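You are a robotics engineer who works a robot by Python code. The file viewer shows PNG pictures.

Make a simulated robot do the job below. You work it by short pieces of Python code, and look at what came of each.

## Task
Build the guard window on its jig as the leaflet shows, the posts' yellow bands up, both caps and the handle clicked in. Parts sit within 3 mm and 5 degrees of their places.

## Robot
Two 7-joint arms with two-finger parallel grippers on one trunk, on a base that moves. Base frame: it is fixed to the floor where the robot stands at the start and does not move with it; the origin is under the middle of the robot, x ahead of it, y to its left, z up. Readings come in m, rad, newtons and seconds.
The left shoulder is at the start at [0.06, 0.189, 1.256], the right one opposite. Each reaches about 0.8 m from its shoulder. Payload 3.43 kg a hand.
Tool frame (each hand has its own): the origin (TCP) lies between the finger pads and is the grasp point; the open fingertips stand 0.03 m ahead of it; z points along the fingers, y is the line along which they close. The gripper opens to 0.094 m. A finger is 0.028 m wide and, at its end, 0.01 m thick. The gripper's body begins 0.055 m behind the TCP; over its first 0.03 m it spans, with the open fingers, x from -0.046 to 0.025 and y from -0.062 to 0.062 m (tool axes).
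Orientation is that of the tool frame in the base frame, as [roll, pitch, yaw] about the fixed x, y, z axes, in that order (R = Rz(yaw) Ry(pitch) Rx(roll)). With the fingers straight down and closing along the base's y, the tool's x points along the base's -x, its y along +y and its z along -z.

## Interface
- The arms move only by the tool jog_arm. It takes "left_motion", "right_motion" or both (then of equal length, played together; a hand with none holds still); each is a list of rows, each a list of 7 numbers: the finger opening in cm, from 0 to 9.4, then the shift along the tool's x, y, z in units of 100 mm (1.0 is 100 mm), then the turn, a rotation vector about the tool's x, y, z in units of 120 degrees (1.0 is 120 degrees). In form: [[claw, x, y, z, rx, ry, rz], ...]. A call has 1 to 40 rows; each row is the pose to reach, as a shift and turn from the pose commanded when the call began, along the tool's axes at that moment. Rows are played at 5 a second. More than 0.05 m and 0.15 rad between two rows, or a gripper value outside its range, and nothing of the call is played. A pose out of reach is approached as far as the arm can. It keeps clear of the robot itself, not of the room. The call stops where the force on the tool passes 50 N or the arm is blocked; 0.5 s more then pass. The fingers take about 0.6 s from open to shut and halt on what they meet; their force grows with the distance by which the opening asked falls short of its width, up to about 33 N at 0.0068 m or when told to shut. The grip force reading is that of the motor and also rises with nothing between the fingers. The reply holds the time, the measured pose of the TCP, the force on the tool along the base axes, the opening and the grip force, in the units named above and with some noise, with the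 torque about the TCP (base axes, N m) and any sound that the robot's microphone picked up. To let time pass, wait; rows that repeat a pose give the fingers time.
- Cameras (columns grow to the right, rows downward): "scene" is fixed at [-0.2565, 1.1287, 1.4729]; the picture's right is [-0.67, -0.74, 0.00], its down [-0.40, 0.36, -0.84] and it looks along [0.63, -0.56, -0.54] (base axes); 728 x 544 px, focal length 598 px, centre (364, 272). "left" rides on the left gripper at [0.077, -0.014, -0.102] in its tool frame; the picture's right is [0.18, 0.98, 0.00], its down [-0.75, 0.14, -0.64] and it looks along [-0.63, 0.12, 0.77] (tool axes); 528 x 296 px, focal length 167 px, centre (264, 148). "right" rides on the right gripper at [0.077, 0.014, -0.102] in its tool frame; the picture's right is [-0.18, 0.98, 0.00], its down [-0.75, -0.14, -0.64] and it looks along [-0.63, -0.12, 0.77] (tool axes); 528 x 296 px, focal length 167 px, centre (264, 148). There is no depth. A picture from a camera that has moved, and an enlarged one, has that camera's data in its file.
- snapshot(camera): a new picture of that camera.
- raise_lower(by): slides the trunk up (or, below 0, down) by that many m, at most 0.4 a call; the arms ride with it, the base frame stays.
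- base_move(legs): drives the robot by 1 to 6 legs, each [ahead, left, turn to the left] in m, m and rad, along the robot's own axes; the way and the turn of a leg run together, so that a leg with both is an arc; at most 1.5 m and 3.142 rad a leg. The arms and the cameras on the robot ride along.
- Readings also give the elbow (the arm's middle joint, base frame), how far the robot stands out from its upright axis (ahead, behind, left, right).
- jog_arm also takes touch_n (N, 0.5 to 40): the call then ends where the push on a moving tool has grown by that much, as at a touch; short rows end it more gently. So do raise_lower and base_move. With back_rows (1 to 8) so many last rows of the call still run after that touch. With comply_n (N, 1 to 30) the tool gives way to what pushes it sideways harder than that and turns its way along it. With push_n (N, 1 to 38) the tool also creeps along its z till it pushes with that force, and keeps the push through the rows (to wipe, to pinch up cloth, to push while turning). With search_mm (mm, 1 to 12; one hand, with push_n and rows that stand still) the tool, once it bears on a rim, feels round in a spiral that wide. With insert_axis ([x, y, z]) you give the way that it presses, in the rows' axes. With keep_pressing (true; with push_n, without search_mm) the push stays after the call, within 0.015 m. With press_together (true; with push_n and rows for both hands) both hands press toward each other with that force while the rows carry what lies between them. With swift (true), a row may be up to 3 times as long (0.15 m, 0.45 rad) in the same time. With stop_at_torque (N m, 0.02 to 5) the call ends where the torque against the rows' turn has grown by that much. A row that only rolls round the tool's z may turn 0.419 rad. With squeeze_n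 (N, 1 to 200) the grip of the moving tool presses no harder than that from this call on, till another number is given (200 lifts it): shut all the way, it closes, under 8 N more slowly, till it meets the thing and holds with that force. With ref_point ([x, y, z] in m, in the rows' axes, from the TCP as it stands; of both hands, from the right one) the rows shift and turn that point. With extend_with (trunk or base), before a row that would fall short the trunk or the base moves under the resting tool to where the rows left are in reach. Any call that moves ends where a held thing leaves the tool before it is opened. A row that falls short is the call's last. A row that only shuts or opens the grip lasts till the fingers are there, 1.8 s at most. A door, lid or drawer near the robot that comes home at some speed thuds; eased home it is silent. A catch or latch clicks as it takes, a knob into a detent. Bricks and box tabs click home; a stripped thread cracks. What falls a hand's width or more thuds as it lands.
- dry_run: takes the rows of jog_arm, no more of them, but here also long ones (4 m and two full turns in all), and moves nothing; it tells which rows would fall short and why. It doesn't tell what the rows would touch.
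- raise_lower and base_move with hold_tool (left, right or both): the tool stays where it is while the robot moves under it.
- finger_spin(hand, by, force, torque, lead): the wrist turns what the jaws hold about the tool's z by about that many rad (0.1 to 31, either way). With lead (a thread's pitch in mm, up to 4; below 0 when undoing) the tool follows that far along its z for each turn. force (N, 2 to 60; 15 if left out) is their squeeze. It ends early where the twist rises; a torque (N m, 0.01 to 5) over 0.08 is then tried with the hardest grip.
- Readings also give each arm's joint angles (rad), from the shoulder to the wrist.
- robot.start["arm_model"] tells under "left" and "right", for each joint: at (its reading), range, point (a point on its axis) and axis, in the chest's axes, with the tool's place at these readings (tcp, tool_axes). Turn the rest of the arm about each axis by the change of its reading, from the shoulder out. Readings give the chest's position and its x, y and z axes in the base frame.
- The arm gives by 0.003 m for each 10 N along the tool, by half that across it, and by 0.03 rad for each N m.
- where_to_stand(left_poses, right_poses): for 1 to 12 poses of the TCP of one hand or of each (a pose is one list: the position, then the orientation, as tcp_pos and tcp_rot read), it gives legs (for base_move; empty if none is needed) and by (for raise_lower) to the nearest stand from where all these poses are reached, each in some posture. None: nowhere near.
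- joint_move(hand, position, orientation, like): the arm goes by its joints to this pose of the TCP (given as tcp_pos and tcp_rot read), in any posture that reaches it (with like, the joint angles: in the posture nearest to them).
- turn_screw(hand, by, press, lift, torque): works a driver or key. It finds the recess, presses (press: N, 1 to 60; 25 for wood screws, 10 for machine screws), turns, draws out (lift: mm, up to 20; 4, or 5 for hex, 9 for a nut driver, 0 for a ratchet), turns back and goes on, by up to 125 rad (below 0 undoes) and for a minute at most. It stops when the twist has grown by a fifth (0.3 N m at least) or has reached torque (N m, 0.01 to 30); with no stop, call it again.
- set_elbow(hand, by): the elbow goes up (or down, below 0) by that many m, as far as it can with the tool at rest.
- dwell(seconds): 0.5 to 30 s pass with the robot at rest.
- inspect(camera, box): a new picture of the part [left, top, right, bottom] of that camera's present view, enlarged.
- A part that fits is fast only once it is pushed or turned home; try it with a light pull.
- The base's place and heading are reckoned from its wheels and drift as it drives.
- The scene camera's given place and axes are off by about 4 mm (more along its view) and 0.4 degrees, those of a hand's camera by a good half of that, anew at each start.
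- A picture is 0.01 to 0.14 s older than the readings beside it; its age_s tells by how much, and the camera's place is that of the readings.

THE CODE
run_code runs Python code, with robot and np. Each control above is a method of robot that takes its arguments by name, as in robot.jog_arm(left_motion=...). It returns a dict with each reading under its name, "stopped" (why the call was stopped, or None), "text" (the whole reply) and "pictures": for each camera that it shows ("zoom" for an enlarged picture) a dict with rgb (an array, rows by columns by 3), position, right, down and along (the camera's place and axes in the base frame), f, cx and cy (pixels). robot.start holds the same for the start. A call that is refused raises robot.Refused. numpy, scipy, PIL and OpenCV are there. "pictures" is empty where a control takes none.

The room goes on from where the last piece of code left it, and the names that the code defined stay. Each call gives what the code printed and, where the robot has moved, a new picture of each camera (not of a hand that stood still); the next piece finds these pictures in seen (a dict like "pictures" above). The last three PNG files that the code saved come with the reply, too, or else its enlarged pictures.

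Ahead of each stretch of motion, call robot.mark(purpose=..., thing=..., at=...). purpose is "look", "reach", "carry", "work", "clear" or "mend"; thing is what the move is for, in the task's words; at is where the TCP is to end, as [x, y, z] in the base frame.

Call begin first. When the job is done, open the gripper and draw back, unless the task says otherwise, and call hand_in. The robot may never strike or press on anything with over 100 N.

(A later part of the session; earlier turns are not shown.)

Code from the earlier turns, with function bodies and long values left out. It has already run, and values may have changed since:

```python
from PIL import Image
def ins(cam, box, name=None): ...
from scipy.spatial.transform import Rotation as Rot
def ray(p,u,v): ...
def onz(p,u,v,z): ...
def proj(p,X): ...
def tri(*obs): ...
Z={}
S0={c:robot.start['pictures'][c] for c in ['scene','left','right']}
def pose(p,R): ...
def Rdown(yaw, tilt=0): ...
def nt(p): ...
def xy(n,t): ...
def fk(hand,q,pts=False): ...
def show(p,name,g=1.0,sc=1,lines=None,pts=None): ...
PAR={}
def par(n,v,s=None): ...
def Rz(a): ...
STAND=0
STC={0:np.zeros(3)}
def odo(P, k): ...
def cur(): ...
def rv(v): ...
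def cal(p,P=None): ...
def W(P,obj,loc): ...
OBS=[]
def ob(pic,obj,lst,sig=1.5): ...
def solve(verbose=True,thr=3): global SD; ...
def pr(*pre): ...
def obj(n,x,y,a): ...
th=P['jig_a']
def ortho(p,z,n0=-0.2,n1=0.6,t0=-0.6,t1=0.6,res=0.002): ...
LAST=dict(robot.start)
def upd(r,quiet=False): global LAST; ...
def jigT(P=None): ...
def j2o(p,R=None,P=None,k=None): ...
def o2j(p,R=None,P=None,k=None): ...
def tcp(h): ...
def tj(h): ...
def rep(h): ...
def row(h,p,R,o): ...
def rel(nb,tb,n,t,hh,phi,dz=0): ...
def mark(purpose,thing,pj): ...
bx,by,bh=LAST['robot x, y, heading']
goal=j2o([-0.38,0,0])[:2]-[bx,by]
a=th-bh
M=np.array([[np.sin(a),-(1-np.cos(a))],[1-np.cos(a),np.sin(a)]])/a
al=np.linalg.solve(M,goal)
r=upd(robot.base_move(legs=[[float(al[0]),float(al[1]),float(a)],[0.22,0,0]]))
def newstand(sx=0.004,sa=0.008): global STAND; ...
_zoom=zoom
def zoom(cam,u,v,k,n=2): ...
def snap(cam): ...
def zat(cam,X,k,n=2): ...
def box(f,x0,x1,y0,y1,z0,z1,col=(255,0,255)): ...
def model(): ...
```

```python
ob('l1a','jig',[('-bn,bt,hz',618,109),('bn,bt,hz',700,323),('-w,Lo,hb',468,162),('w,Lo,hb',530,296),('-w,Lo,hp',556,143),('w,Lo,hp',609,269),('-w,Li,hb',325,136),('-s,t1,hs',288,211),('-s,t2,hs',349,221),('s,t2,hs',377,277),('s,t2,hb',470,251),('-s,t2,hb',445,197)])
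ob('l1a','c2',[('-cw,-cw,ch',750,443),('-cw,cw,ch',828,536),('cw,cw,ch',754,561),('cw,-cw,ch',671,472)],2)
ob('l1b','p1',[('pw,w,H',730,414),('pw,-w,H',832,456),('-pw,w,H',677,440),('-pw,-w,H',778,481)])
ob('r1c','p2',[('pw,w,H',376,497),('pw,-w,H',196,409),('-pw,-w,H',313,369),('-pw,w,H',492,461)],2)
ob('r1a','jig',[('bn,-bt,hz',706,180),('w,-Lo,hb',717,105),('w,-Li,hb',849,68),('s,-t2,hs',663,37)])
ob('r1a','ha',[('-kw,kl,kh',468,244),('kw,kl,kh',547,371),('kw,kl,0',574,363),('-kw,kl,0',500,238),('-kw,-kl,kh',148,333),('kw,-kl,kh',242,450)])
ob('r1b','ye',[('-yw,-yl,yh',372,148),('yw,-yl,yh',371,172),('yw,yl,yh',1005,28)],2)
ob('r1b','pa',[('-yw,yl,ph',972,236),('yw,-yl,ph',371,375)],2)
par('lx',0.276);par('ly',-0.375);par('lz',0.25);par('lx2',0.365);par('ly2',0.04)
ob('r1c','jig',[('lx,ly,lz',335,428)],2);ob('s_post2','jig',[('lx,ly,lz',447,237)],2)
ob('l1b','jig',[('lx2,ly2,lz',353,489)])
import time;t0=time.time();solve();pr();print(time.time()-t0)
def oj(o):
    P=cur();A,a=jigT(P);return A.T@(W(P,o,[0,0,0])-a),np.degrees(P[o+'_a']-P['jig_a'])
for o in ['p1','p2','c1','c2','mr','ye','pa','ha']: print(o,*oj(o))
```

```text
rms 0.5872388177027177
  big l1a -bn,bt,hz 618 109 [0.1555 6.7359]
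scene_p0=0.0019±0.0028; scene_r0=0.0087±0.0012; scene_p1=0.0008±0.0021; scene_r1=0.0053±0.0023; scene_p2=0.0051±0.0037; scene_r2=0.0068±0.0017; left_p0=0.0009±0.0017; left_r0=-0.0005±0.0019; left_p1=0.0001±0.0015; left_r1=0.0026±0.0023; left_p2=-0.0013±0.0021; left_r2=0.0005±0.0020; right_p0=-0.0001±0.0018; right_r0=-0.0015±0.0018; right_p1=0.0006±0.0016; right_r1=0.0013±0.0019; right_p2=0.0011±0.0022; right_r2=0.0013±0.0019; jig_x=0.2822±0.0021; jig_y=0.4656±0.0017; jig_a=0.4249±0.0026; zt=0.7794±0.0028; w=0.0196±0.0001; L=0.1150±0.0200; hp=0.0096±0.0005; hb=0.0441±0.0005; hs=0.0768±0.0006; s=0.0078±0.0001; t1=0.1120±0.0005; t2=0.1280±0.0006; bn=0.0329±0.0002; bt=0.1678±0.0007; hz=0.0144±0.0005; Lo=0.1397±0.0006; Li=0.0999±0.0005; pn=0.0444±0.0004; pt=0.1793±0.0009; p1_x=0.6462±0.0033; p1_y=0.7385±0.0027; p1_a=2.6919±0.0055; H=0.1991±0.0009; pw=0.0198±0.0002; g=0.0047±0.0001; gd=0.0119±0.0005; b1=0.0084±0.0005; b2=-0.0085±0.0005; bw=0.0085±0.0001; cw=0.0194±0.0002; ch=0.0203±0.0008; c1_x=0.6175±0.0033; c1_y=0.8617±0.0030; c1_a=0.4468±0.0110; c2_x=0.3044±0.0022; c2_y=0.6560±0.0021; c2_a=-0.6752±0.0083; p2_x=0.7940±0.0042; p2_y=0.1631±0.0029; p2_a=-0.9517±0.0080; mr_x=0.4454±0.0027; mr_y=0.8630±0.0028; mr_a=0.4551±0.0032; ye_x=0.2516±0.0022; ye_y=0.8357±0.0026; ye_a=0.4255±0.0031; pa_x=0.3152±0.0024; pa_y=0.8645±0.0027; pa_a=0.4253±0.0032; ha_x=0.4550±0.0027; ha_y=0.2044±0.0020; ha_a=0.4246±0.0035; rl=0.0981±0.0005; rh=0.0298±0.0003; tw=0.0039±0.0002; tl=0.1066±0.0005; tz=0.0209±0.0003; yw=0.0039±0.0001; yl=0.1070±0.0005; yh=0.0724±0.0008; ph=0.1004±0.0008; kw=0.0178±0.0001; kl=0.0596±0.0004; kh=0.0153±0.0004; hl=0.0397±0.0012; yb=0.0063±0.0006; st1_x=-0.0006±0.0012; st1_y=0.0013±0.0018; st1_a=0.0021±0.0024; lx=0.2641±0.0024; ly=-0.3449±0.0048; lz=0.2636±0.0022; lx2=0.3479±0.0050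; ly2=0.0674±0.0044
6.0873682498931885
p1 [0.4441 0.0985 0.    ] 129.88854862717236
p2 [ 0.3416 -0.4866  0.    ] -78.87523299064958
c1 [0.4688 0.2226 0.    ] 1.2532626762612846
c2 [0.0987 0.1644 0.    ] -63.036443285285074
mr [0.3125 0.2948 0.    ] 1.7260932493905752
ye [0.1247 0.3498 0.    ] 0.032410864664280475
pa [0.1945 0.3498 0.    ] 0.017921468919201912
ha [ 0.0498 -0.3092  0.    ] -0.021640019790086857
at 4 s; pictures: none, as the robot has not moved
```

```python
OBS[:]=[o for o in OBS if not(o[0]=='l1a' and o[6]=='-bn,bt,hz')]
from scipy.spatial.transform import Slerp
OPEN={'left':9.4,'right':9.4}
def state(h):
    p,R=tj(h);y=np.degrees(np.arctan2(-R[1,0],-R[0,0]));return p,y,R
def dense(h,wps,blend=0.05):
    # wps: (n,t,z,yaw,opening) in the jig frame; corners are rounded
    p,y,R=state(h);K=[np.array([*p,y,OPEN[h]])]+[np.array(w,float) for w in wps]
    out=[K[0]]
    for i in range(1,len(K)-1):
        a,b,c=K[i-1],K[i],K[i+1];bl=blend[i-1] if np.ndim(blend) else blend
        fa=min(0.5,bl/max(np.linalg.norm((b-a)[:3]),1e-6));fc=min(0.5,bl/max(np.linalg.norm((c-b)[:3]),1e-6))
        s0=b+(a-b)*fa;s1=b+(c-b)*fc
        out+=[(1-u)**2*s0+2*u*(1-u)*b+u*u*s1 for u in np.linspace(0,1,12)]
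    out.append(K[-1]);return np.array(out)
def plan(W_,v=0.042,wv=7.8,blend=0.05,hold=0,tilt=None):
    D={h:dense(h,w,blend[h] if isinstance(blend,dict) else blend) for h,w in W_.items()};S={}
    for h,d in D.items():
        dd=np.diff(d,axis=0);S[h]=np.r_[0,np.cumsum(np.maximum(np.linalg.norm(dd[:,:3],axis=1)/v,np.abs(dd[:,3])/wv)+1e-9)]
    tot=max(x[-1] for x in S.values());N=1
    while True:
        wt=np.array([min(1,(i+1)/3,(N-i)/3.5) for i in range(N)])
        if wt.sum()>=tot: break
        N+=1
    u=np.cumsum(wt)/wt.sum();rows={}
    for h,d in D.items():
        p,y,R=state(h);e0=Rot.from_matrix(Rdown(y).T@R).as_rotvec()
        e1=np.zeros(3) if not tilt or h not in tilt else np.array(tilt[h])
        K=np.stack([np.interp(u*S[h][-1],S[h],d[:,j]) for j in range(5)],1)
        rr=[row(h,*j2o(k[:3],Rdown(k[3])@rv(e0*(1-uu)+e1*uu)),np.clip(k[4],0,9.4)) for k,uu in zip(K,u)]
        rows[h+'_motion']=rr+[rr[-1]]*hold
    return rows
def run(rows,check=True,**kw):
    if check:
        d=robot.dry_run(**rows)
        if 'every row is in reach' not in d['text']: print('DRY:',d['text']);raise RuntimeError('dry run')
    r=upd(robot.jog_arm(**rows,**kw),True)
    std=('time_s','left_','right_','trunk','robot x','stands','chest')
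    print('rows',len(list(rows.values())[0]),'t',r['time_s'],'stopped',r['stopped'],[l for l in r['text'].split('\n') if not l.startswith(std) or 'mean' in l])
    for k,m in rows.items(): h=k.split('_')[0];OPEN[h]=m[-1][0];rep(h)
    return r
p1,a1=oj('p1');p2,a2=oj('p2');f1=a1-180;f2=a2+180
mark('reach','posts',[*p1[:2],0.265])
r=run(plan({'left':[(p1[0]-0.02,p1[1]+0.03,0.34,f1+3,7.2),(p1[0],p1[1],0.265,f1,7)],'right':[(p2[0],p2[1]+0.01,0.35,f2-3,7.2),(p2[0],p2[1],0.265,f2,7)]}))
```

```text
DRY: left hand would fall short: row 17, 18, 19, 20 (row 17: joint 6 at its end (1 is at the shoulder); short by 0.026 m and 0.035 rad; the last pose is in reach with the trunk moved by 0.05 m; with extend_with the robot looks for a place from which the rows are in reach)
right hand would fall short: row 16, 17, 18 (row 16: joint 6 at its end (1 is at the shoulder); short by 0.02 m and 0.052 rad; another posture of the arm reaches the last pose; with extend_with the robot looks for a place from which the rows are in reach)
Traceback (most recent call last):
  File "code23", line 45, in <module>
    r=run(plan({'left':[(p1[0]-0.02,p1[1]+0.03,0.34,f1+3,7.2),(p1[0],p1[1],0.265,f1,7)],'right':[(p2[0],p2[1]+0.01,0.35,f2-3,7.2),(p2[0],p2[1],0.265,f2,7)]}))
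  File "code23", line 37, in run
    if 'every row is in reach' not in d['text']: print('DRY:',d['text']);raise RuntimeError('dry run')
                                                                         ^^^^^^^^^^^^^^^^^^^^^^^^^^^^^
RuntimeError: dry run
at 4 s; pictures: scene
```

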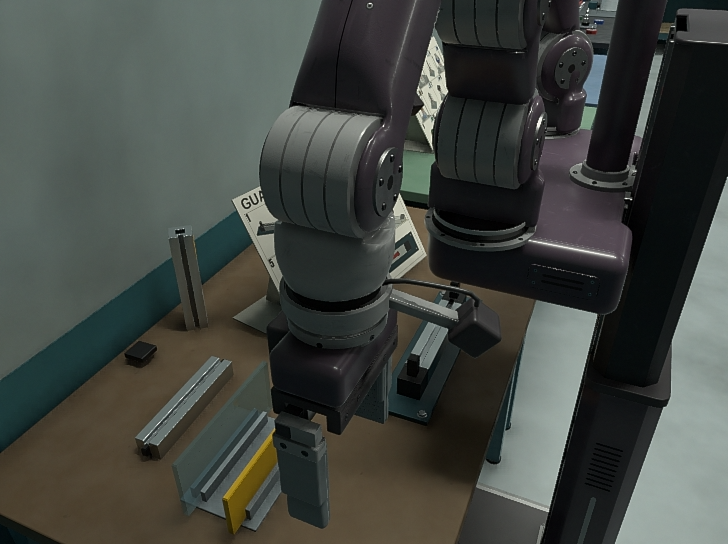

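```python
dv=lambda a: np.array([np.cos(np.radians(a)),np.sin(np.radians(a))])
qa=p1[:2]-0.025*dv(f1)
mark('reach','posts',[*qa,0.26])
r=run(plan({'left':[(*(p1[:2]-0.10*dv(f1)),0.32,f1+5,7.2),(*qa,0.26,f1,7)],'right':[(0.28,-0.45,0.335,f2-6,7.2),(p2[0],p2[1],0.255,f2,7)]}))
print(LAST['left_joint angles'],LAST['right_joint angles'],LAST['chest position'])
```

```text
rows 19 t 9.1 stopped None ["left joints allow a turn about the tool's z of: [2.269, -3.665]", "right joints allow a turn about the tool's z of: [5.236, -0.524]"]
left jig pos [0.4256 0.1163 0.2606] yaw -49.82 z-axis [-0.0007  0.0033 -1.    ] F [-0.7 -0.3  0.5] M [-0.04 -0.01 -0.01] w 0.0709 grip 0.0
right jig pos [ 0.341  -0.4876  0.2565] yaw 101.28 z-axis [ 0.0006  0.0052 -1.    ] F [0.7 0.5 1. ] M [-0.05  0.01 -0.03] w 0.0688 grip 0.1
[-0.122, 1.007, 0.051, 1.187, -0.003, 0.895, -0.73] [0.581, 1.016, 0.108, 1.087, 0.005, 0.929, -2.368] [0.1422, 0.4012, 1.2554]
at 9 s; pictures: scene, right, left
```

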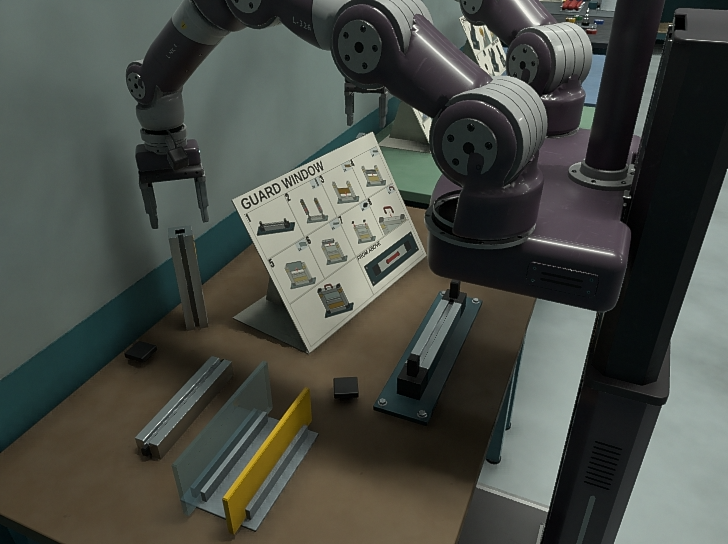

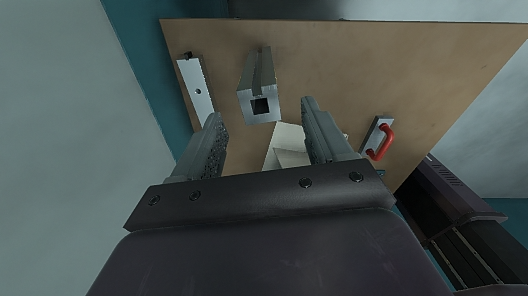

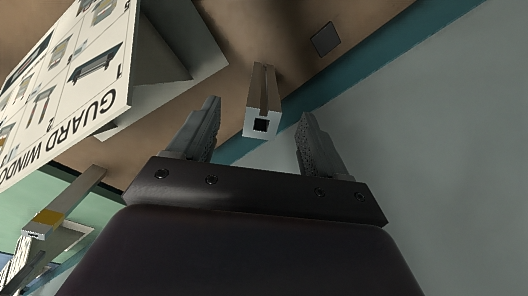

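```python
Z['l2a']=zoom('left',262,100,3.3);show(Z['l2a'],'a.png',0.7)
Z['r2a']=zoom('right',245,86,3.3);show(Z['r2a'],'b.png',0.7)
Z['l2b']=zoom('left',70,202,3.5);show(Z['l2b'],'c.png',0.7)
```

```text
at 9 s; pictures: a.png, b.png, c.png
```

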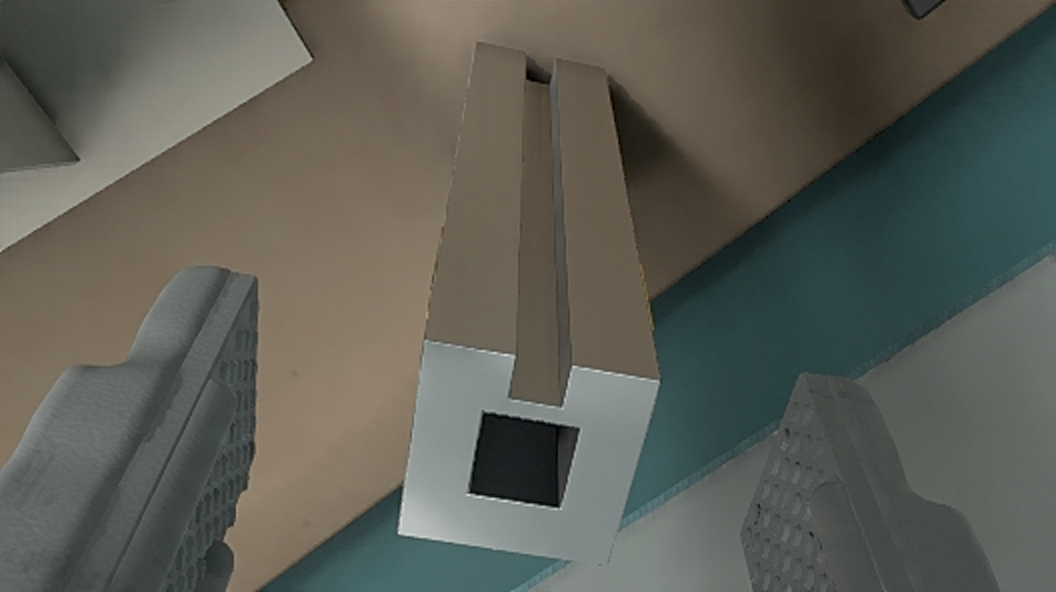

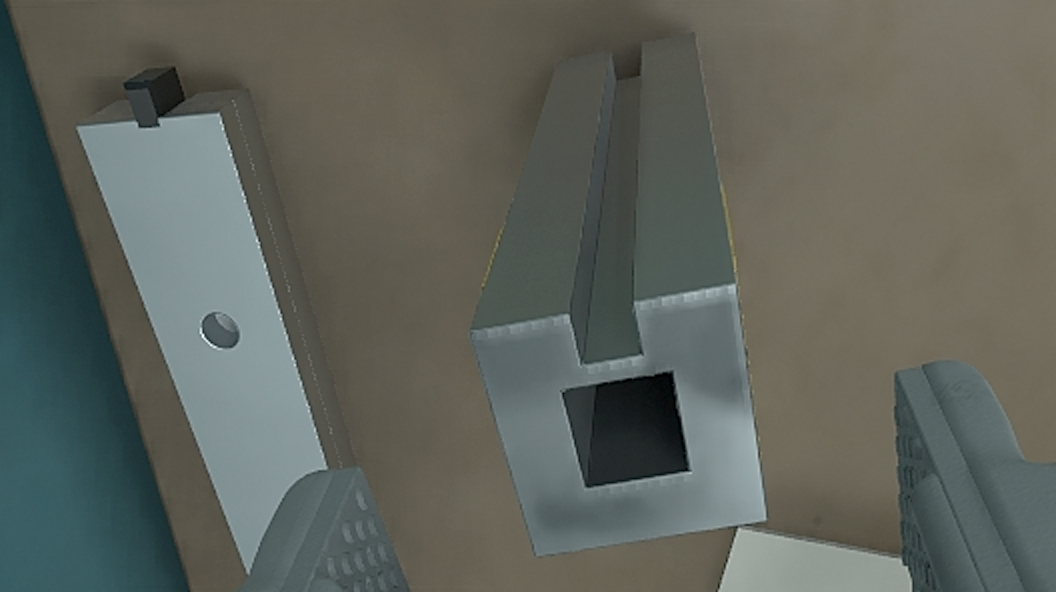

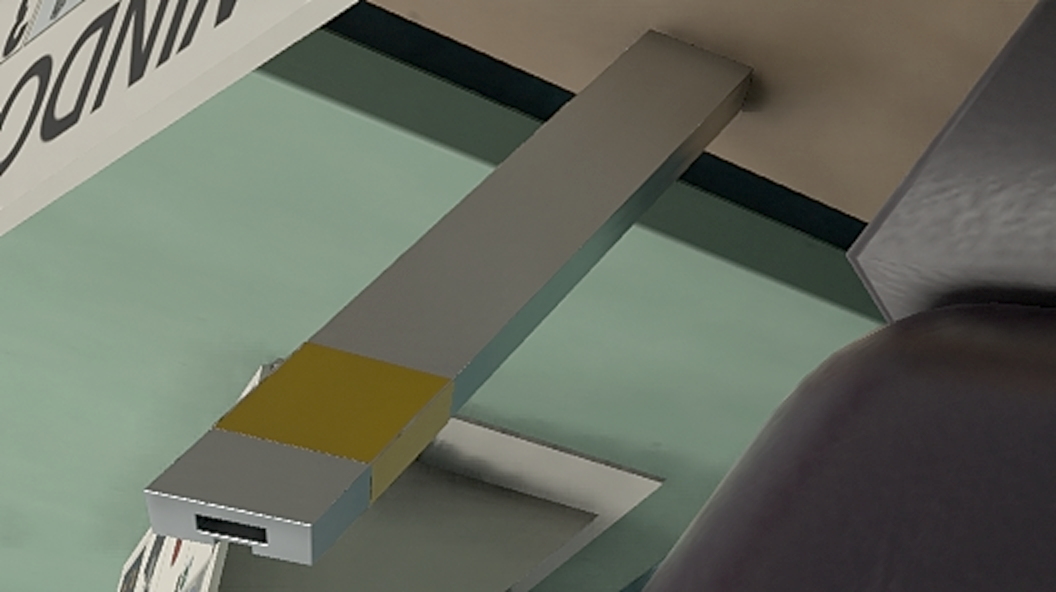

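```python
Z['l2c']=zoom('left',326,40,6);show(Z['l2c'],'a.png',0.6)
Z['r2b']=zoom('right',378,140,5);show(Z['r2b'],'b.png',0.7)
Z['s2']=zoom('scene',176,205,7);show(Z['s2'],'c.png',0.55)
```

```text
at 9 s; pictures: a.png, b.png, c.png
```

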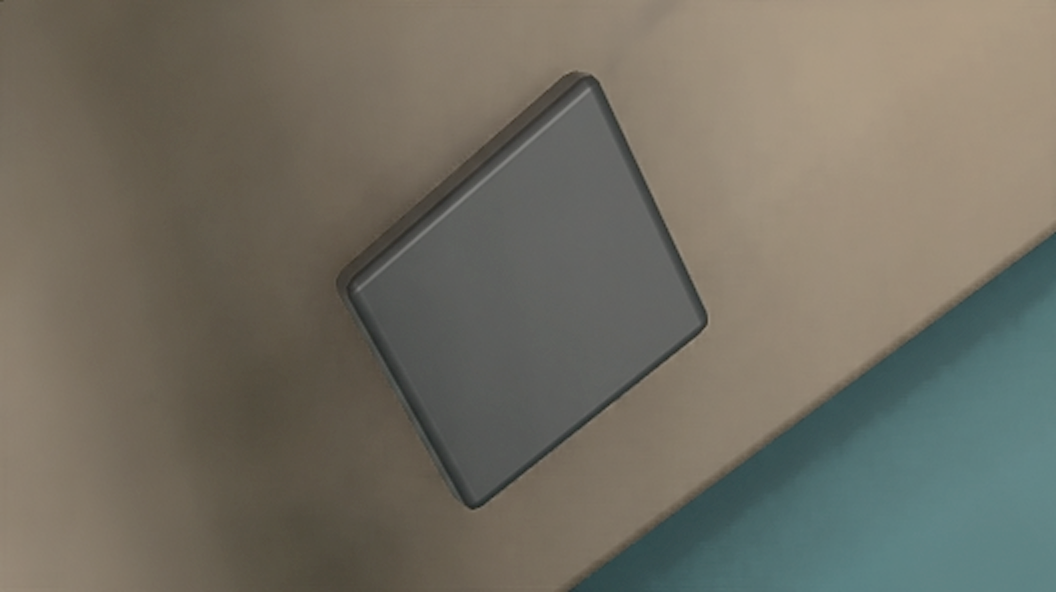

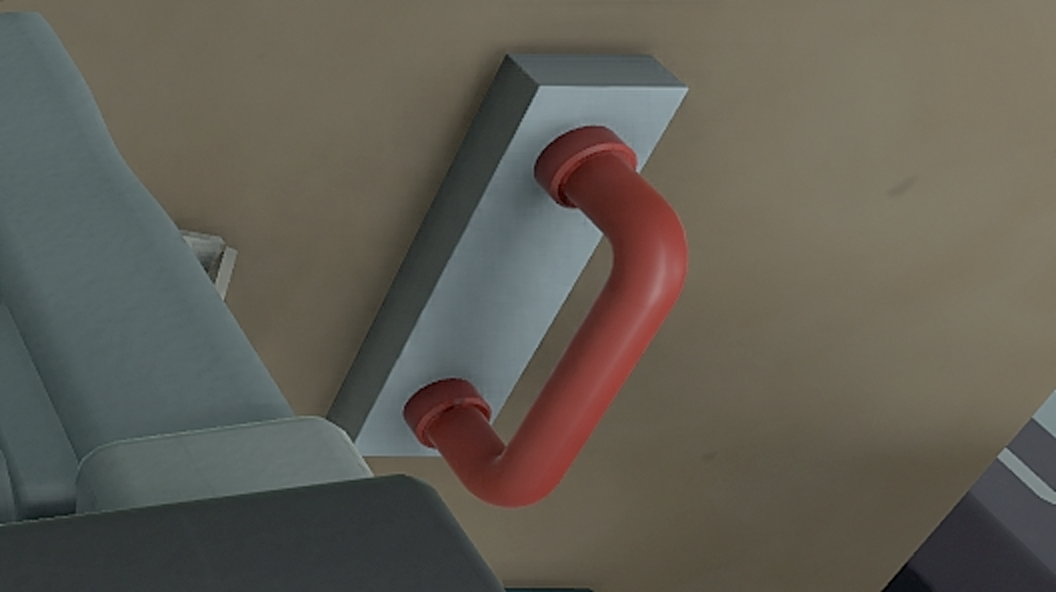

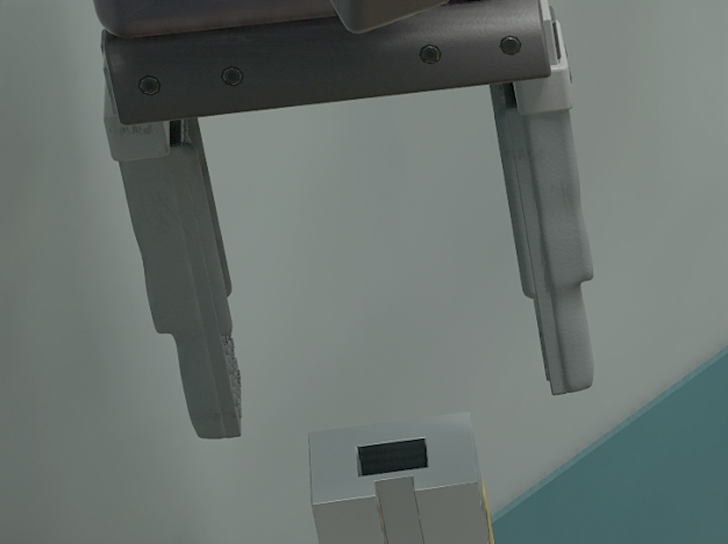

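```python
Z['lT']=zoom('left',262,150,2.3);show(Z['lT'],'a.png',0.5)
Z['rT']=zoom('right',256,150,2.3);show(Z['rT'],'b.png',0.5)
def nomcam(h):
    acc=[];done=set()
    for p in Z.values():
        if p.get('cam')==h and 'tcp' in p:
            t,R=p['tcp'][h];acc.append([R.T@(p['position']-t),R.T@p['right'],R.T@p['down'],R.T@p['along']])
    t,R=np.array(robot.start[h+'_tcp_pos']),Rot.from_euler('xyz',robot.start[h+'_tcp_rot']).as_matrix();p=S0[h]
    acc+=[[R.T@(p['position']-t),R.T@p['right'],R.T@p['down'],R.T@p['along']]]*3
    print(np.mean(acc,0),np.std(acc,0));return np.mean(acc,0)
NC={h:nomcam(h) for h in('left','right')}
```

```text
[[ 0.0767 -0.0153 -0.102 ]
 [ 0.1824  0.9832 -0.0012]
 [-0.7547  0.1393 -0.6411]
 [-0.6303  0.1179  0.7674]] [[0.0002 0.0008 0.0006]
 [0.0018 0.0003 0.0015]
 [0.001  0.0018 0.0007]
 [0.0008 0.0013 0.0006]]
[[ 0.0769  0.014  -0.1024]
 [-0.1841  0.9829 -0.0003]
 [-0.755  -0.1416 -0.6403]
 [-0.6293 -0.1177  0.7681]] [[0.0004 0.0006 0.0005]
 [0.0003 0.0001 0.0007]
 [0.0004 0.0007 0.0004]
 [0.0004 0.0004 0.0003]]
at 9 s; pictures: a.png, b.png
```

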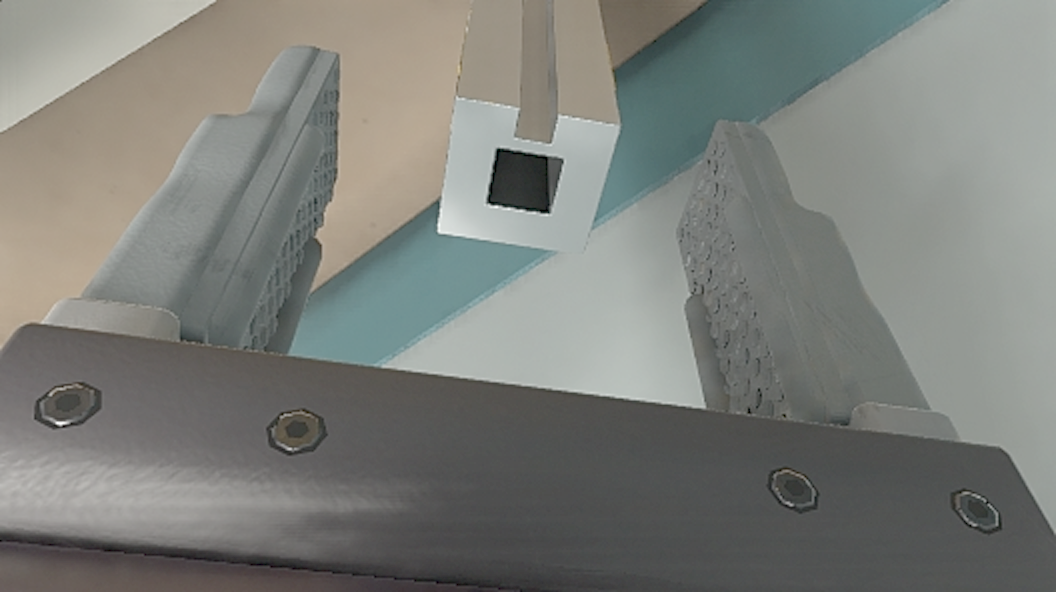

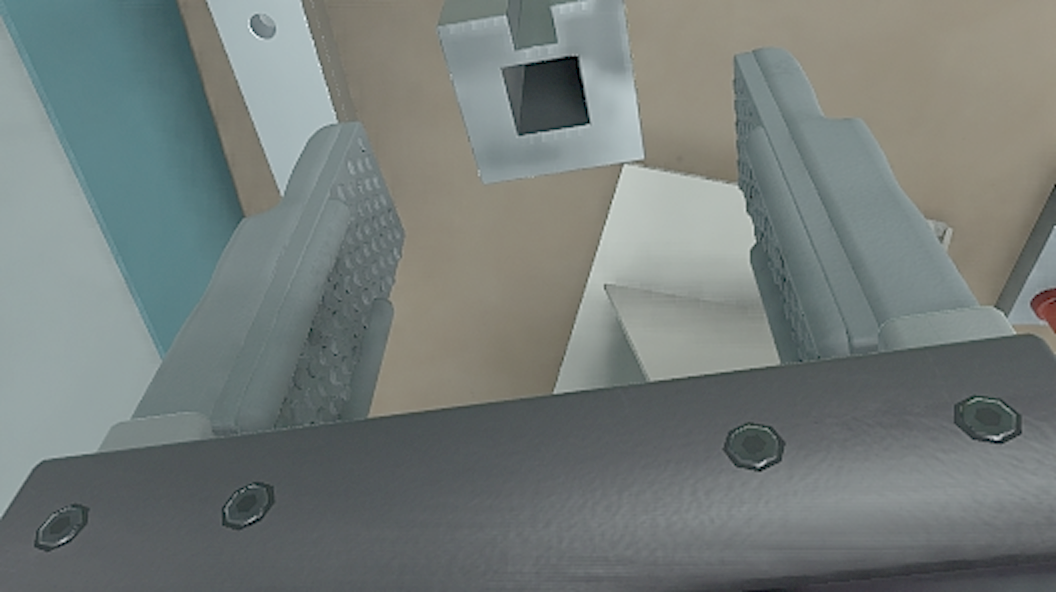

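```python
Mi=np.array([1,-1,1.])
m_=(NC['left']+np.array([NC['right'][0]*Mi,-NC['right'][1]*Mi,NC['right'][2]*Mi,NC['right'][3]*Mi]))/2
m_[0]=[0.0768,-0.0143,-0.1022]
A_=Rot.from_matrix(m_[1:].T).as_matrix()
NCM={'left':(m_[0],A_),'right':(m_[0]*Mi,(A_*Mi[:,None])*np.array([-1,1,1]))}
def tcp_from(p,h=None):
    c,A=NCM[h or p['cam']];R=Rot.from_matrix(np.array([p['right'],p['down'],p['along']]).T@A.T).as_matrix()
    return p['position']-R@c,R
_tcp=tcp;TC={};DIFF=[]
def refresh():
    for h in('left','right'):
        TC[h]=tcp_from(robot.snapshot(camera=h)['pictures'][h],h);a,b=_tcp(h)
        DIFF.append((h,np.r_[TC[h][1].T@(a-TC[h][0]),Rot.from_matrix(TC[h][1].T@b).as_rotvec()]))
def tcp(h): return TC[h]
_upd=upd
def upd(r,quiet=False):
    _upd(r,quiet);refresh();return r
refresh();print(DIFF)
print([snap('left')['position'] for i in range(3)])
def toolpic(name):
    p=dict(Z[name]);c,A=NCM[p['cam']];p.update(position=c,right=A[:,0],down=A[:,1],along=A[:,2],stand=0,pose='none');Z[name+'_t']=p;return name+'_t'
ident=lambda P,l:np.array(l,float)
def obt(pic,f,lst,sig=1.5):
    for e,u,v in lst: OBS.append((pic,f,compile('('+e+')','e','eval'),u,v,sig,e))
def tool_world(picname):
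    p=Z[picname];t,R=tcp_from(p);k=p['pose']
    def f(P,l):
        X=t+R@np.array(l,float)
        if f'{k}_p0' in P: X=p['position']+np.array([P[f'{k}_p{i}'] for i in range(3)])+rv([P[f'{k}_r{i}'] for i in range(3)])@(X-p['position'])
        B,b=odo(P,p['stand']);return B@X+b
    return f
for n,v in dict(sx=0.025,sz=-0.065,sy1=0.04,sy2=0.022).items(): par(n,v,0.01)
par('fx',0.012,0.002);par('fz',0.03,0.0007);par('fyl',0.0352,0.001);par('fyr',0.0346,0.001)
obt(toolpic('lT'),ident,[('sx,-sy1,sz',68,404),('sx,-sy2,sz',297,430),('sx,sy2,sz',794,489),('sx,sy1,sz',976,510)])
obt(toolpic('rT'),ident,[('sx,-sy1,sz',61,526),('sx,-sy2,sz',248,505),('sx,sy2,sz',754,445),('sx,sy1,sz',988,417)])
obt('lT_t',ident,[('fx,-fyl,fz',339,53),('fx,fyl,fz',718,120),('-fx,fyl,fz',677,234)],2.5)
obt('rT_t',ident,[('fx,fyr,fz',734,55),('fx,-fyr,fz',360,122),('-fx,-fyr,fz',405,240)],2.5)
top=lambda pts:[(e,*p) for e,p in zip(['pw,-w,H','pw,w,H','-pw,w,H','-pw,-w,H','pw,-g,H','pw,g,H','gd,-g,H','gd,g,H','b1,-bw,H','b1,bw,H','b2,bw,H','b2,-bw,H','pw,-w,0','pw,w,0'],pts) if p]
ob('l2a','p1',top([(660,380),(425,340),(608,565),(398,534),(572,365),(515,354),(562,406),(509,398),(580,427),(482,411),(468,494),(560,508),(606,67),(477,41)]))
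ob('r2a','p2',top([(736,283),(471,331),(536,557),(766,518),(635,301),(570,314),(643,354),(580,365),(674,371),(561,390),(585,488),(691,471),(695,32),(557,61)]))
ob('l2b','p2',[('-pw,-w,H',144,490),('-pw,w,H',310,525),('pw,w,H',311,565),('-pw,-w,0',652,29),('-pw,w,0',752,69)])
ob('l2c','c1',[('-cw,cw,ch',594,72),('cw,cw,ch',711,323),('cw,-cw,ch',473,513),('-cw,-cw,ch',344,289)],3)
ob('r2b','ha',[('kw,-kl,kh',539,86),('-kw,-kl,kh',689,87),('kw,-kl,0',507,54),('-kw,-kl,0',653,55)])
obj('tr',*(xy(0.46,-0.43)),24);par('th_',0.03,0.01);par('ho',0.04,0.002)
ob('r2a','tr',[('w,-rl,th_',76,127),('-w,-rl,th_',220,112),('-w,-rl,0',247,89),('0,-ho,th_',220,330)])
par('e1',0,0.1);par('e2',0,0.1)
ob('r2a','tr',[('w,e1,th_',248,573),('-w,e2,th_',328,468)])
obt('s2',tool_world('l2a'),[('sx,sy1,sz',149,85),('sx,sy2,sz',232,75),('sx,-sy2,sz',430,54),('sx,-sy1,sz',510,45),('fx,fyl,fz',240,436),('fx,-fyl,fz',552,395)])
t0=time.time();solve();pr();print(time.time()-t0)
for o in ['p1','p2','c1','c2','mr','ye','pa','ha','tr']: print(o,*oj(o))
rep('left');rep('right')
```

```text
[('left', array([ 0.0004,  0.0009,  0.0002,  0.0002,  0.0003, -0.0024])), ('right', array([-0.0008,  0.001 , -0.0003,  0.0002, -0.0011, -0.0005]))]
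[array([0.5481, 0.7639, 1.1426]), array([0.5481, 0.7639, 1.1426]), array([0.5481, 0.7639, 1.1426])]
rms 9.42589391457099
  big l2a -pw,w,H 608 565 [-208.4382  -31.0797]
  big l2a -pw,-w,H 398 534 [208.6004  30.9989]
scene_p0=0.0003±0.0018; scene_r0=0.0091±0.0007; scene_p1=0.0004±0.0010; scene_r1=0.0050±0.0017; scene_p2=0.0043±0.0012; scene_r2=0.0076±0.0012; left_p0=0.0028±0.0001; left_r0=-0.0011±0.0010; left_p1=0.0019±0.0005; left_r1=0.0017±0.0009; left_p2=-0.0010±0.0007; left_r2=-0.0014±0.0009; right_p0=0.0017±0.0001; right_r0=-0.0024±0.0010; right_p1=0.0010±0.0005; right_r1=0.0012±0.0009; right_p2=0.0008±0.0007; right_r2=0.0018±0.0009; jig_x=0.2835±0.0007; jig_y=0.4672±0.0006; jig_a=0.4246±0.0020; zt=0.7801±0.0008; w=0.0196±0.0000; L=0.1150±0.0200; hp=0.0098±0.0004; hb=0.0443±0.0004; hs=0.0771±0.0004; s=0.0078±0.0001; t1=0.1120±0.0002; t2=0.1279±0.0002; bn=0.0328±0.0001; bt=0.1677±0.0002; hz=0.0147±0.0005; Lo=0.1397±0.0002; Li=0.0999±0.0002; pn=0.0445±0.0003; pt=0.1792±0.0005; p1_x=0.6486±0.0010; p1_y=0.7395±0.0011; p1_a=2.6953±0.0042; H=0.1991±0.0003; pw=0.0197±0.0001; g=0.0047±0.0001; gd=0.0118±0.0002; b1=0.0084±0.0002; b2=-0.0086±0.0002; bw=0.0086±0.0001; cw=0.0195±0.0001; ch=0.0207±0.0004; c1_x=0.6192±0.0012; c1_y=0.8632±0.0011; c1_a=0.4460±0.0064; c2_x=0.3055±0.0008; c2_y=0.6577±0.0007; c2_a=-0.6750±0.0081; p2_x=0.7965±0.0009; p2_y=0.1634±0.0013; p2_a=-0.9557±0.0038; mr_x=0.4473±0.0011; mr_y=0.8644±0.0009; mr_a=0.4549±0.0026; ye_x=0.2530±0.0011; ye_y=0.8372±0.0008; ye_a=0.4252±0.0025; pa_x=0.3167±0.0011; pa_y=0.8660±0.0008; pa_a=0.4249±0.0026; ha_x=0.4565±0.0008; ha_y=0.2055±0.0008; ha_a=0.4240±0.0029; rl=0.0982±0.0002; rh=0.0299±0.0003; tw=0.0039±0.0002; tl=0.1067±0.0003; tz=0.0209±0.0003; yw=0.0039±0.0001; yl=0.1071±0.0002; yh=0.0725±0.0005; ph=0.1006±0.0005; kw=0.0178±0.0001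; kl=0.0597±0.0002; kh=0.0152±0.0003; hl=0.0398±0.0012; yb=0.0064±0.0005; st1_x=0.0000±0.0007; st1_y=0.0014±0.0008; st1_a=0.0014±0.0020; lx=0.2642±0.0020; ly=-0.3456±0.0041; lz=0.2638±0.0018; lx2=0.3486±0.0047; ly2=0.0668±0.0042; sx=0.0243±0.0004; sz=-0.0635±0.0008; sy1=0.0393±0.0002; sy2=0.0216±0.0001; fx=0.0139±0.0003; fz=0.0302±0.0007; fyl=0.0362±0.0002; fyr=0.0353±0.0003; tr_x=0.8705±0.0010; tr_y=0.2981±0.0015; tr_a=0.5213±0.0045; th_=0.0286±0.0012; ho=0.0401±0.0006; e1=0.0463±0.0009; e2=0.0083±0.0008
18.202230215072632
p1 [0.4449 0.0978 0.    ] 130.10038226988556
p2 [ 0.3423 -0.4882  0.    ] -79.08980183173746
c1 [0.4691 0.2225 0.    ] 1.2226554423283644
c2 [0.0986 0.1645 0.    ] -63.00771057880541
mr [0.3129 0.2945 0.    ] 1.7307619449705725
ye [0.1247 0.3497 0.    ] 0.02899061158715111
pa [0.1946 0.3497 0.    ] 0.01579915203528781
ha [ 0.0499 -0.3097  0.    ] -0.034663560052654016
tr [ 0.4652 -0.3959  0.    ] 5.535709149128153
left jig pos [0.4241 0.1141 0.2601] yaw -49.98 z-axis [-0.0004  0.0032 -1.    ] F [-0.7 -0.3  0.5] M [-0.04 -0.01 -0.01] w 0.0709 grip 0.0
right jig pos [ 0.3407 -0.4894  0.2555] yaw 101.23 z-axis [ 0.0006  0.0041 -1.    ] F [0.7 0.5 1. ] M [-0.05  0.01 -0.03] w 0.0688 grip 0.1
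at 9 s; pictures: none, as the robot has not moved
```

```python
OBS[:]=[o for o in OBS if not(o[0]=='l2a' and o[6] in('-pw,w,H','-pw,-w,H'))]
ob('l2a','p1',[('-pw,-w,H',608,565),('-pw,w,H',398,534)])
class Rec(dict):
    def __getitem__(s,k):
        v=dict.__getitem__(s,k);s.used.add(k);return v
def solve(thr=3,it=8):
    global SD
    names=list(PAR);ix={n:i for i,n in enumerate(names)};mu=np.array([PAR[n][1] for n in names]);sg=np.array([PAR[n][2] for n in names])
    G={}
    for o in OBS: G.setdefault(o[0],[]).append(o)
    def fg(pic,P):
        X=[(o[1](P,eval(o[2],{},P)) if callable(o[1]) else W(P,o[1],eval(o[2],{},P))) for o in G[pic]]
        return ((proj(cal(Z[pic],P),X)-[(o[3],o[4]) for o in G[pic]])/np.array([o[5] for o in G[pic]])[:,None]).ravel()
    dep={}
    for pic in G:
        P=Rec(cur());P.used=set();fg(pic,P);dep[pic]=sorted(P.used)
    for _ in range(it):
        P=cur();x=np.array([P[n] for n in names]);Hh=np.diag(1/sg**2);gr=(x-mu)/sg**2
        for pic in G:
            r0=fg(pic,P);Jm=[]
            for n in dep[pic]:
                v=P[n];P[n]=v+1e-6;Jm.append((fg(pic,P)-r0)/1e-6);P[n]=v
            Jm=np.array(Jm).T;wt=1/np.sqrt(1+(r0/2)**2);I=[ix[n] for n in dep[pic]]
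            Hh[np.ix_(I,I)]+=Jm.T@(Jm*wt[:,None]);gr[I]+=Jm.T@(wt*r0)
        dx=np.linalg.solve(Hh,-gr)
        for n,v in zip(names,x+dx): PAR[n][0]=v
        if np.abs(dx).max()<2e-5: break
    SD=dict(zip(names,np.sqrt(np.diag(np.linalg.inv(Hh)))));P=cur();al=[]
    for pic in G:
        res=fg(pic,P).reshape(-1,2);al.append(res)
        for o,e in zip(G[pic],res):
            if np.linalg.norm(e)>thr: print('  big',o[0],o[6],o[3],o[4],e*o[5])
    print('rms',np.sqrt((np.vstack(al)**2).mean()),'step',np.abs(dx).max())
t0=time.time();solve();print(time.time()-t0)
p1,a1=oj('p1');p2,a2=oj('p2');f1=a1-180;f2=a2+180;print(p1,f1,p2,f2)
mark('reach','posts',[*p1[:2],0.174])
r=run(plan({'left':[(*p1[:2],0.225,f1,7),(*p1[:2],0.174,f1,6)],'right':[(*p2[:2],0.235,f2,7),(*p2[:2],0.174,f2,6)]},v=0.025,blend=0.02))
e=[np.linalg.norm(tj('left')[0][:2]-p1[:2]),np.linalg.norm(tj('right')[0][:2]-p2[:2])];print(e)
def grip(hs,o=0,**kw): return run({h+'_motion':[[o,0,0,0,0,0,0]] for h in hs},check=False,**kw)
if max(e)<0.0025: r=grip(['left','right'])
```

```text
rms 0.520466039871324 step 5.047757253743521e-06
0.19062018394470215
[0.4448 0.0978 0.    ] -49.998411173410204 [ 0.3423 -0.4881  0.    ] 100.91349209986825
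rows 7 t 11.0 stopped None ["left joints allow a turn about the tool's z of: [2.269, -3.665]", "right joints allow a turn about the tool's z of: [5.236, -0.524]"]
left jig pos [0.4475 0.0978 0.1733] yaw -49.85 z-axis [ 0.0009 -0.0007 -1.    ] F [-0.1 -0.7 -0.2] M [ 0.01 -0.01 -0.03] w 0.0604 grip 0.1
right jig pos [ 0.3415 -0.4867  0.173 ] yaw 100.63 z-axis [-0.0017 -0.0052 -1.    ] F [0.2 1.1 1.1] M [-0.02 -0.04  0.02] w 0.0592 grip 0.1
[np.float64(0.002685516342297762), np.float64(0.0015933196234952155)]
at 11 s; pictures: scene, right, left
```

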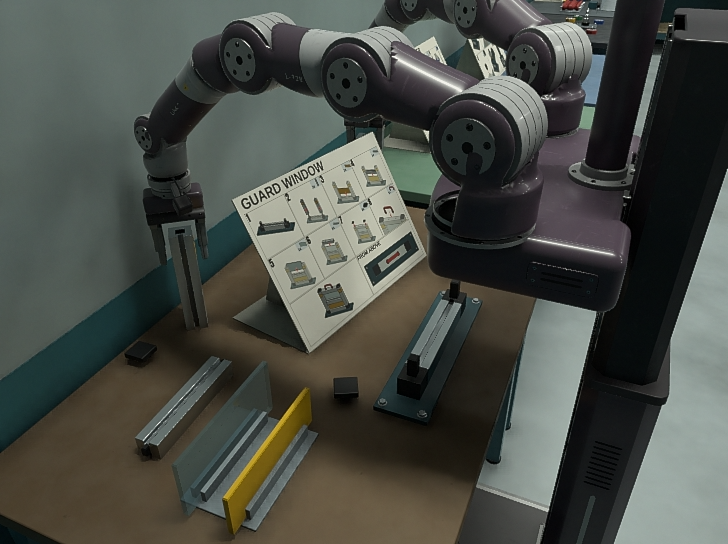

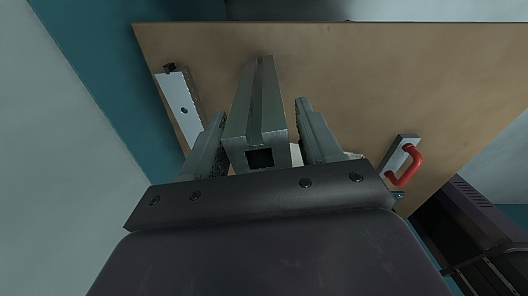

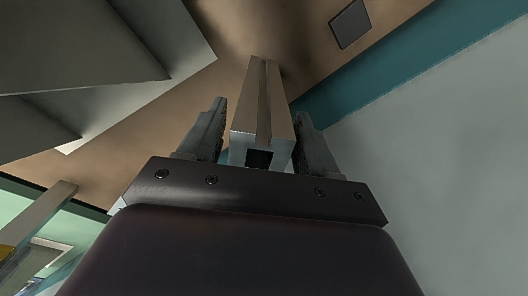

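```python
refresh();rep('left');rep('right');print(LAST['chest position'],LAST['chest axes'],LAST['robot x, y, heading'])
Z['l3a']=zoom('left',262,112,2.3);show(cal(Z['l3a']),'a.png',0.7,lines=model())
Z['r3a']=zoom('right',240,112,2.3);show(cal(Z['r3a']),'b.png',0.7,lines=model())
```

```text
left jig pos [0.4475 0.0978 0.1733] yaw -49.85 z-axis [ 0.0009 -0.0007 -1.    ] F [-0.1 -0.7 -0.2] M [ 0.01 -0.01 -0.03] w 0.0604 grip 0.1
right jig pos [ 0.3415 -0.4867  0.173 ] yaw 100.63 z-axis [-0.0017 -0.0052 -1.    ] F [0.2 1.1 1.1] M [-0.02 -0.04  0.02] w 0.0592 grip 0.1
[0.1425, 0.4012, 1.2554] [[0.9187, 0.3949, -0.0027], [-0.3949, 0.9187, 0.0011], [0.0029, 0.0, 1.0]] [0.1417, 0.4025, 0.413]
at 11 s; pictures: a.png, b.png
```

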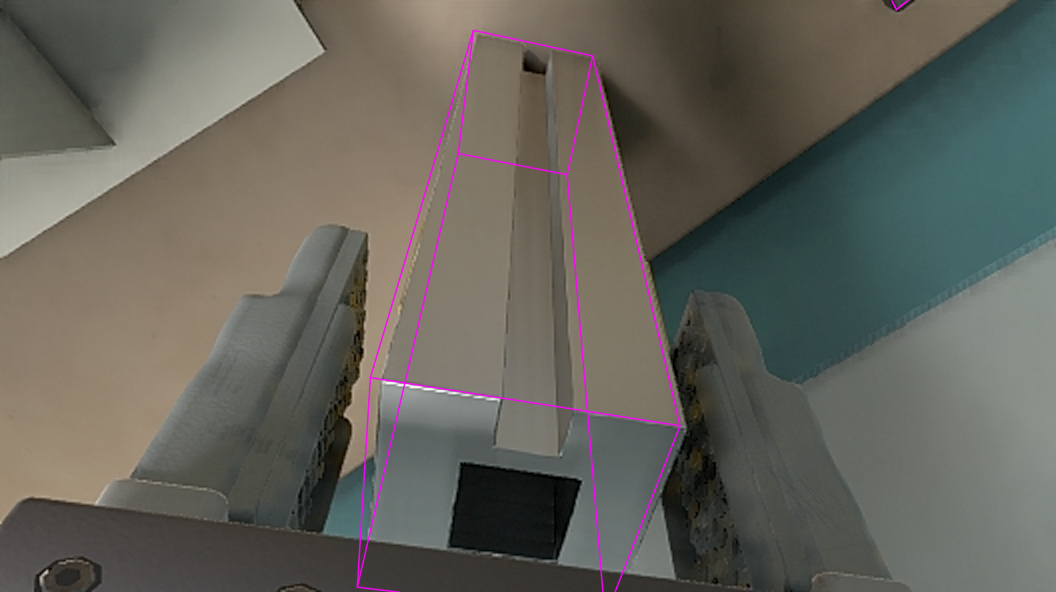

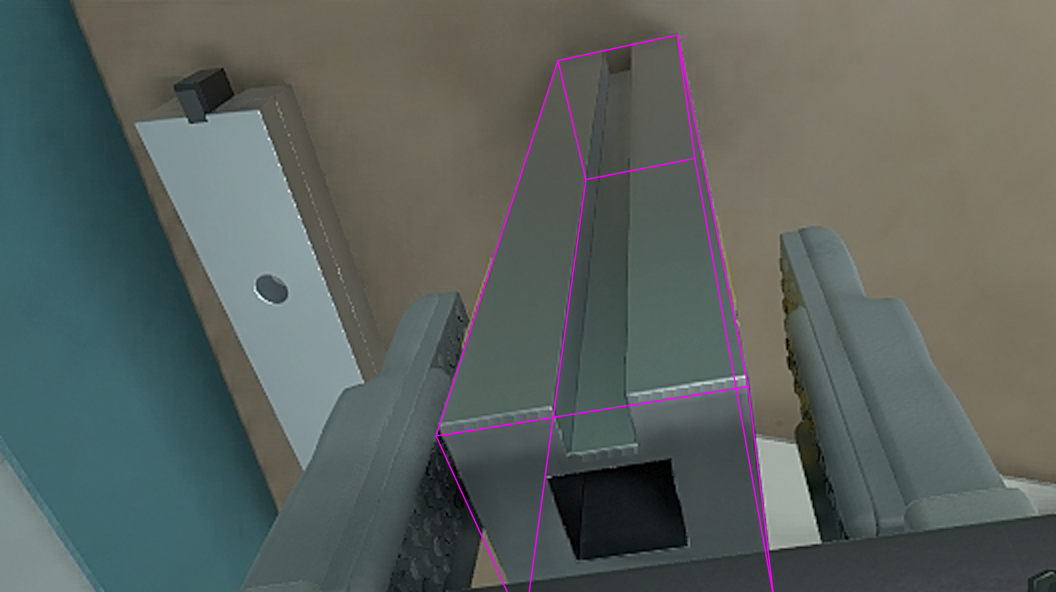

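```python
for n in PAR:
    if n.startswith('ps_'): PAR[n][2]=0.0006 if n[-2]=='p' else 0.0015
def ob(pic,obj,lst,sig=1.5):
    p=Z[pic]
    if p['cam']!='scene':
        k=p.setdefault('pose','ps_'+pic)
        if f'{k}_p0' not in PAR:
            for i in range(3): par(f'{k}_p{i}',0,0.0006);par(f'{k}_r{i}',0,0.0015)
    obt(pic,obj,lst,sig)
ob('l3a','p1',top([(686,428),(381,380),None,None,(575,410),(501,399),(561,455),(494,446),(582,479),(460,462),(449,547),(557,560),(594,56),(476,31)]),2)
ob('r3a','p2',top([(745,374),(440,424),None,None,(627,394),(552,406),(636,443),(568,453),(672,459),(549,476),(580,559),(688,546),(677,34),(558,60)]),2)
par('e3',0,.1);par('e4',0,.1)
ob('r3a','tr',[('w,-rl,th_',135,123),('-w,-rl,th_',259,110),('-w,-rl,0',290,83),('0,-ho,th_',271,289),('w,e3,th_',303,469),('-w,e4,th_',363,383)])
solve();print(oj('tr'));pr('th_')
r=run({'left_motion':[[5,0.012,-0.014,0,0,0,0],[0,0.012,-0.014,0,0,0,0]],'right_motion':[[5,0.006,-0.006,0,0,0,0],[0,0.006,-0.006,0,0,0,0]]},check=False)
```

```text
rms 0.5272861730906121 step 7.607043073618426e-06
(array([ 0.4658, -0.3963,  0.    ]), np.float64(5.462143994548725))
th_=0.0289±0.0008
rows 2 t 12.1 stopped None ["left joints allow a turn about the tool's z of: [2.269, -3.665]", "right joints allow a turn about the tool's z of: [5.236, -0.524]"]
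left jig pos [0.4452 0.0972 0.1734] yaw -49.84 z-axis [ 0.0004  0.0016 -1.    ] F [-0.4  0.6  0. ] M [-0.   -0.03  0.04] w 0.0444 grip 33.0
right jig pos [ 0.342  -0.4866  0.1752] yaw 100.68 z-axis [-0.0035  0.0011 -1.    ] F [-0.4  0.7  1.6] M [-0.1   0.1  -0.01] w 0.0446 grip 33.4
at 12 s; pictures: scene, right, left
```

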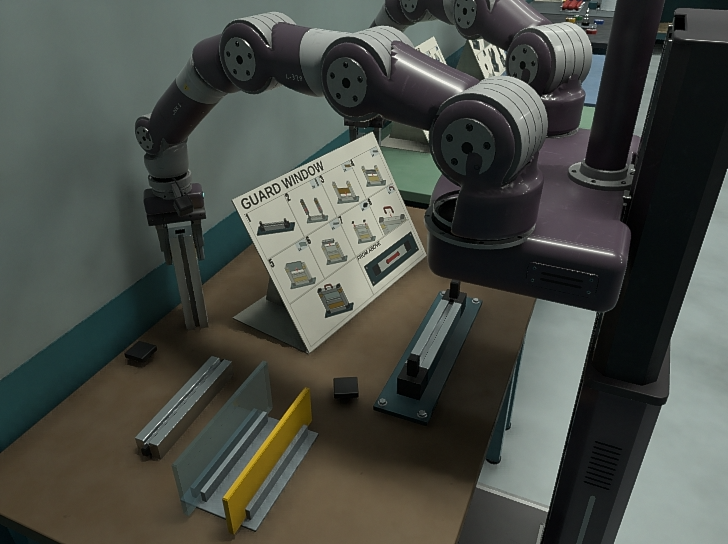

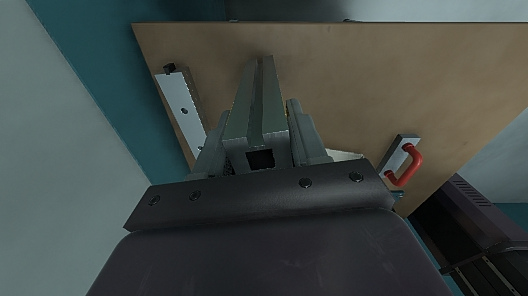

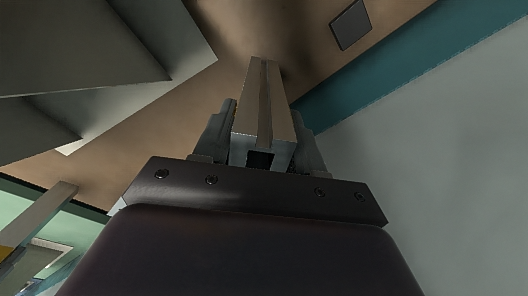

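```python
r=robot.snapshot(camera='right');print(r['text'])
refresh();rep('left');rep('right')
p=zoom('left',262,112,2.3);show(p,'a.png',0.7)
Z['r4a']=zoom('right',240,112,2.3);show(Z['r4a'],'b.png',0.7)
```

```text
taken
left jig pos [0.4452 0.0972 0.1734] yaw -49.84 z-axis [ 0.0004  0.0016 -1.    ] F [-0.4  0.6  0. ] M [-0.   -0.03  0.04] w 0.0444 grip 33.0
right jig pos [ 0.342  -0.4866  0.1752] yaw 100.68 z-axis [-0.0035  0.0011 -1.    ] F [-0.4  0.7  1.6] M [-0.1   0.1  -0.01] w 0.0446 grip 33.4
at 12 s; pictures: a.png, b.png
```

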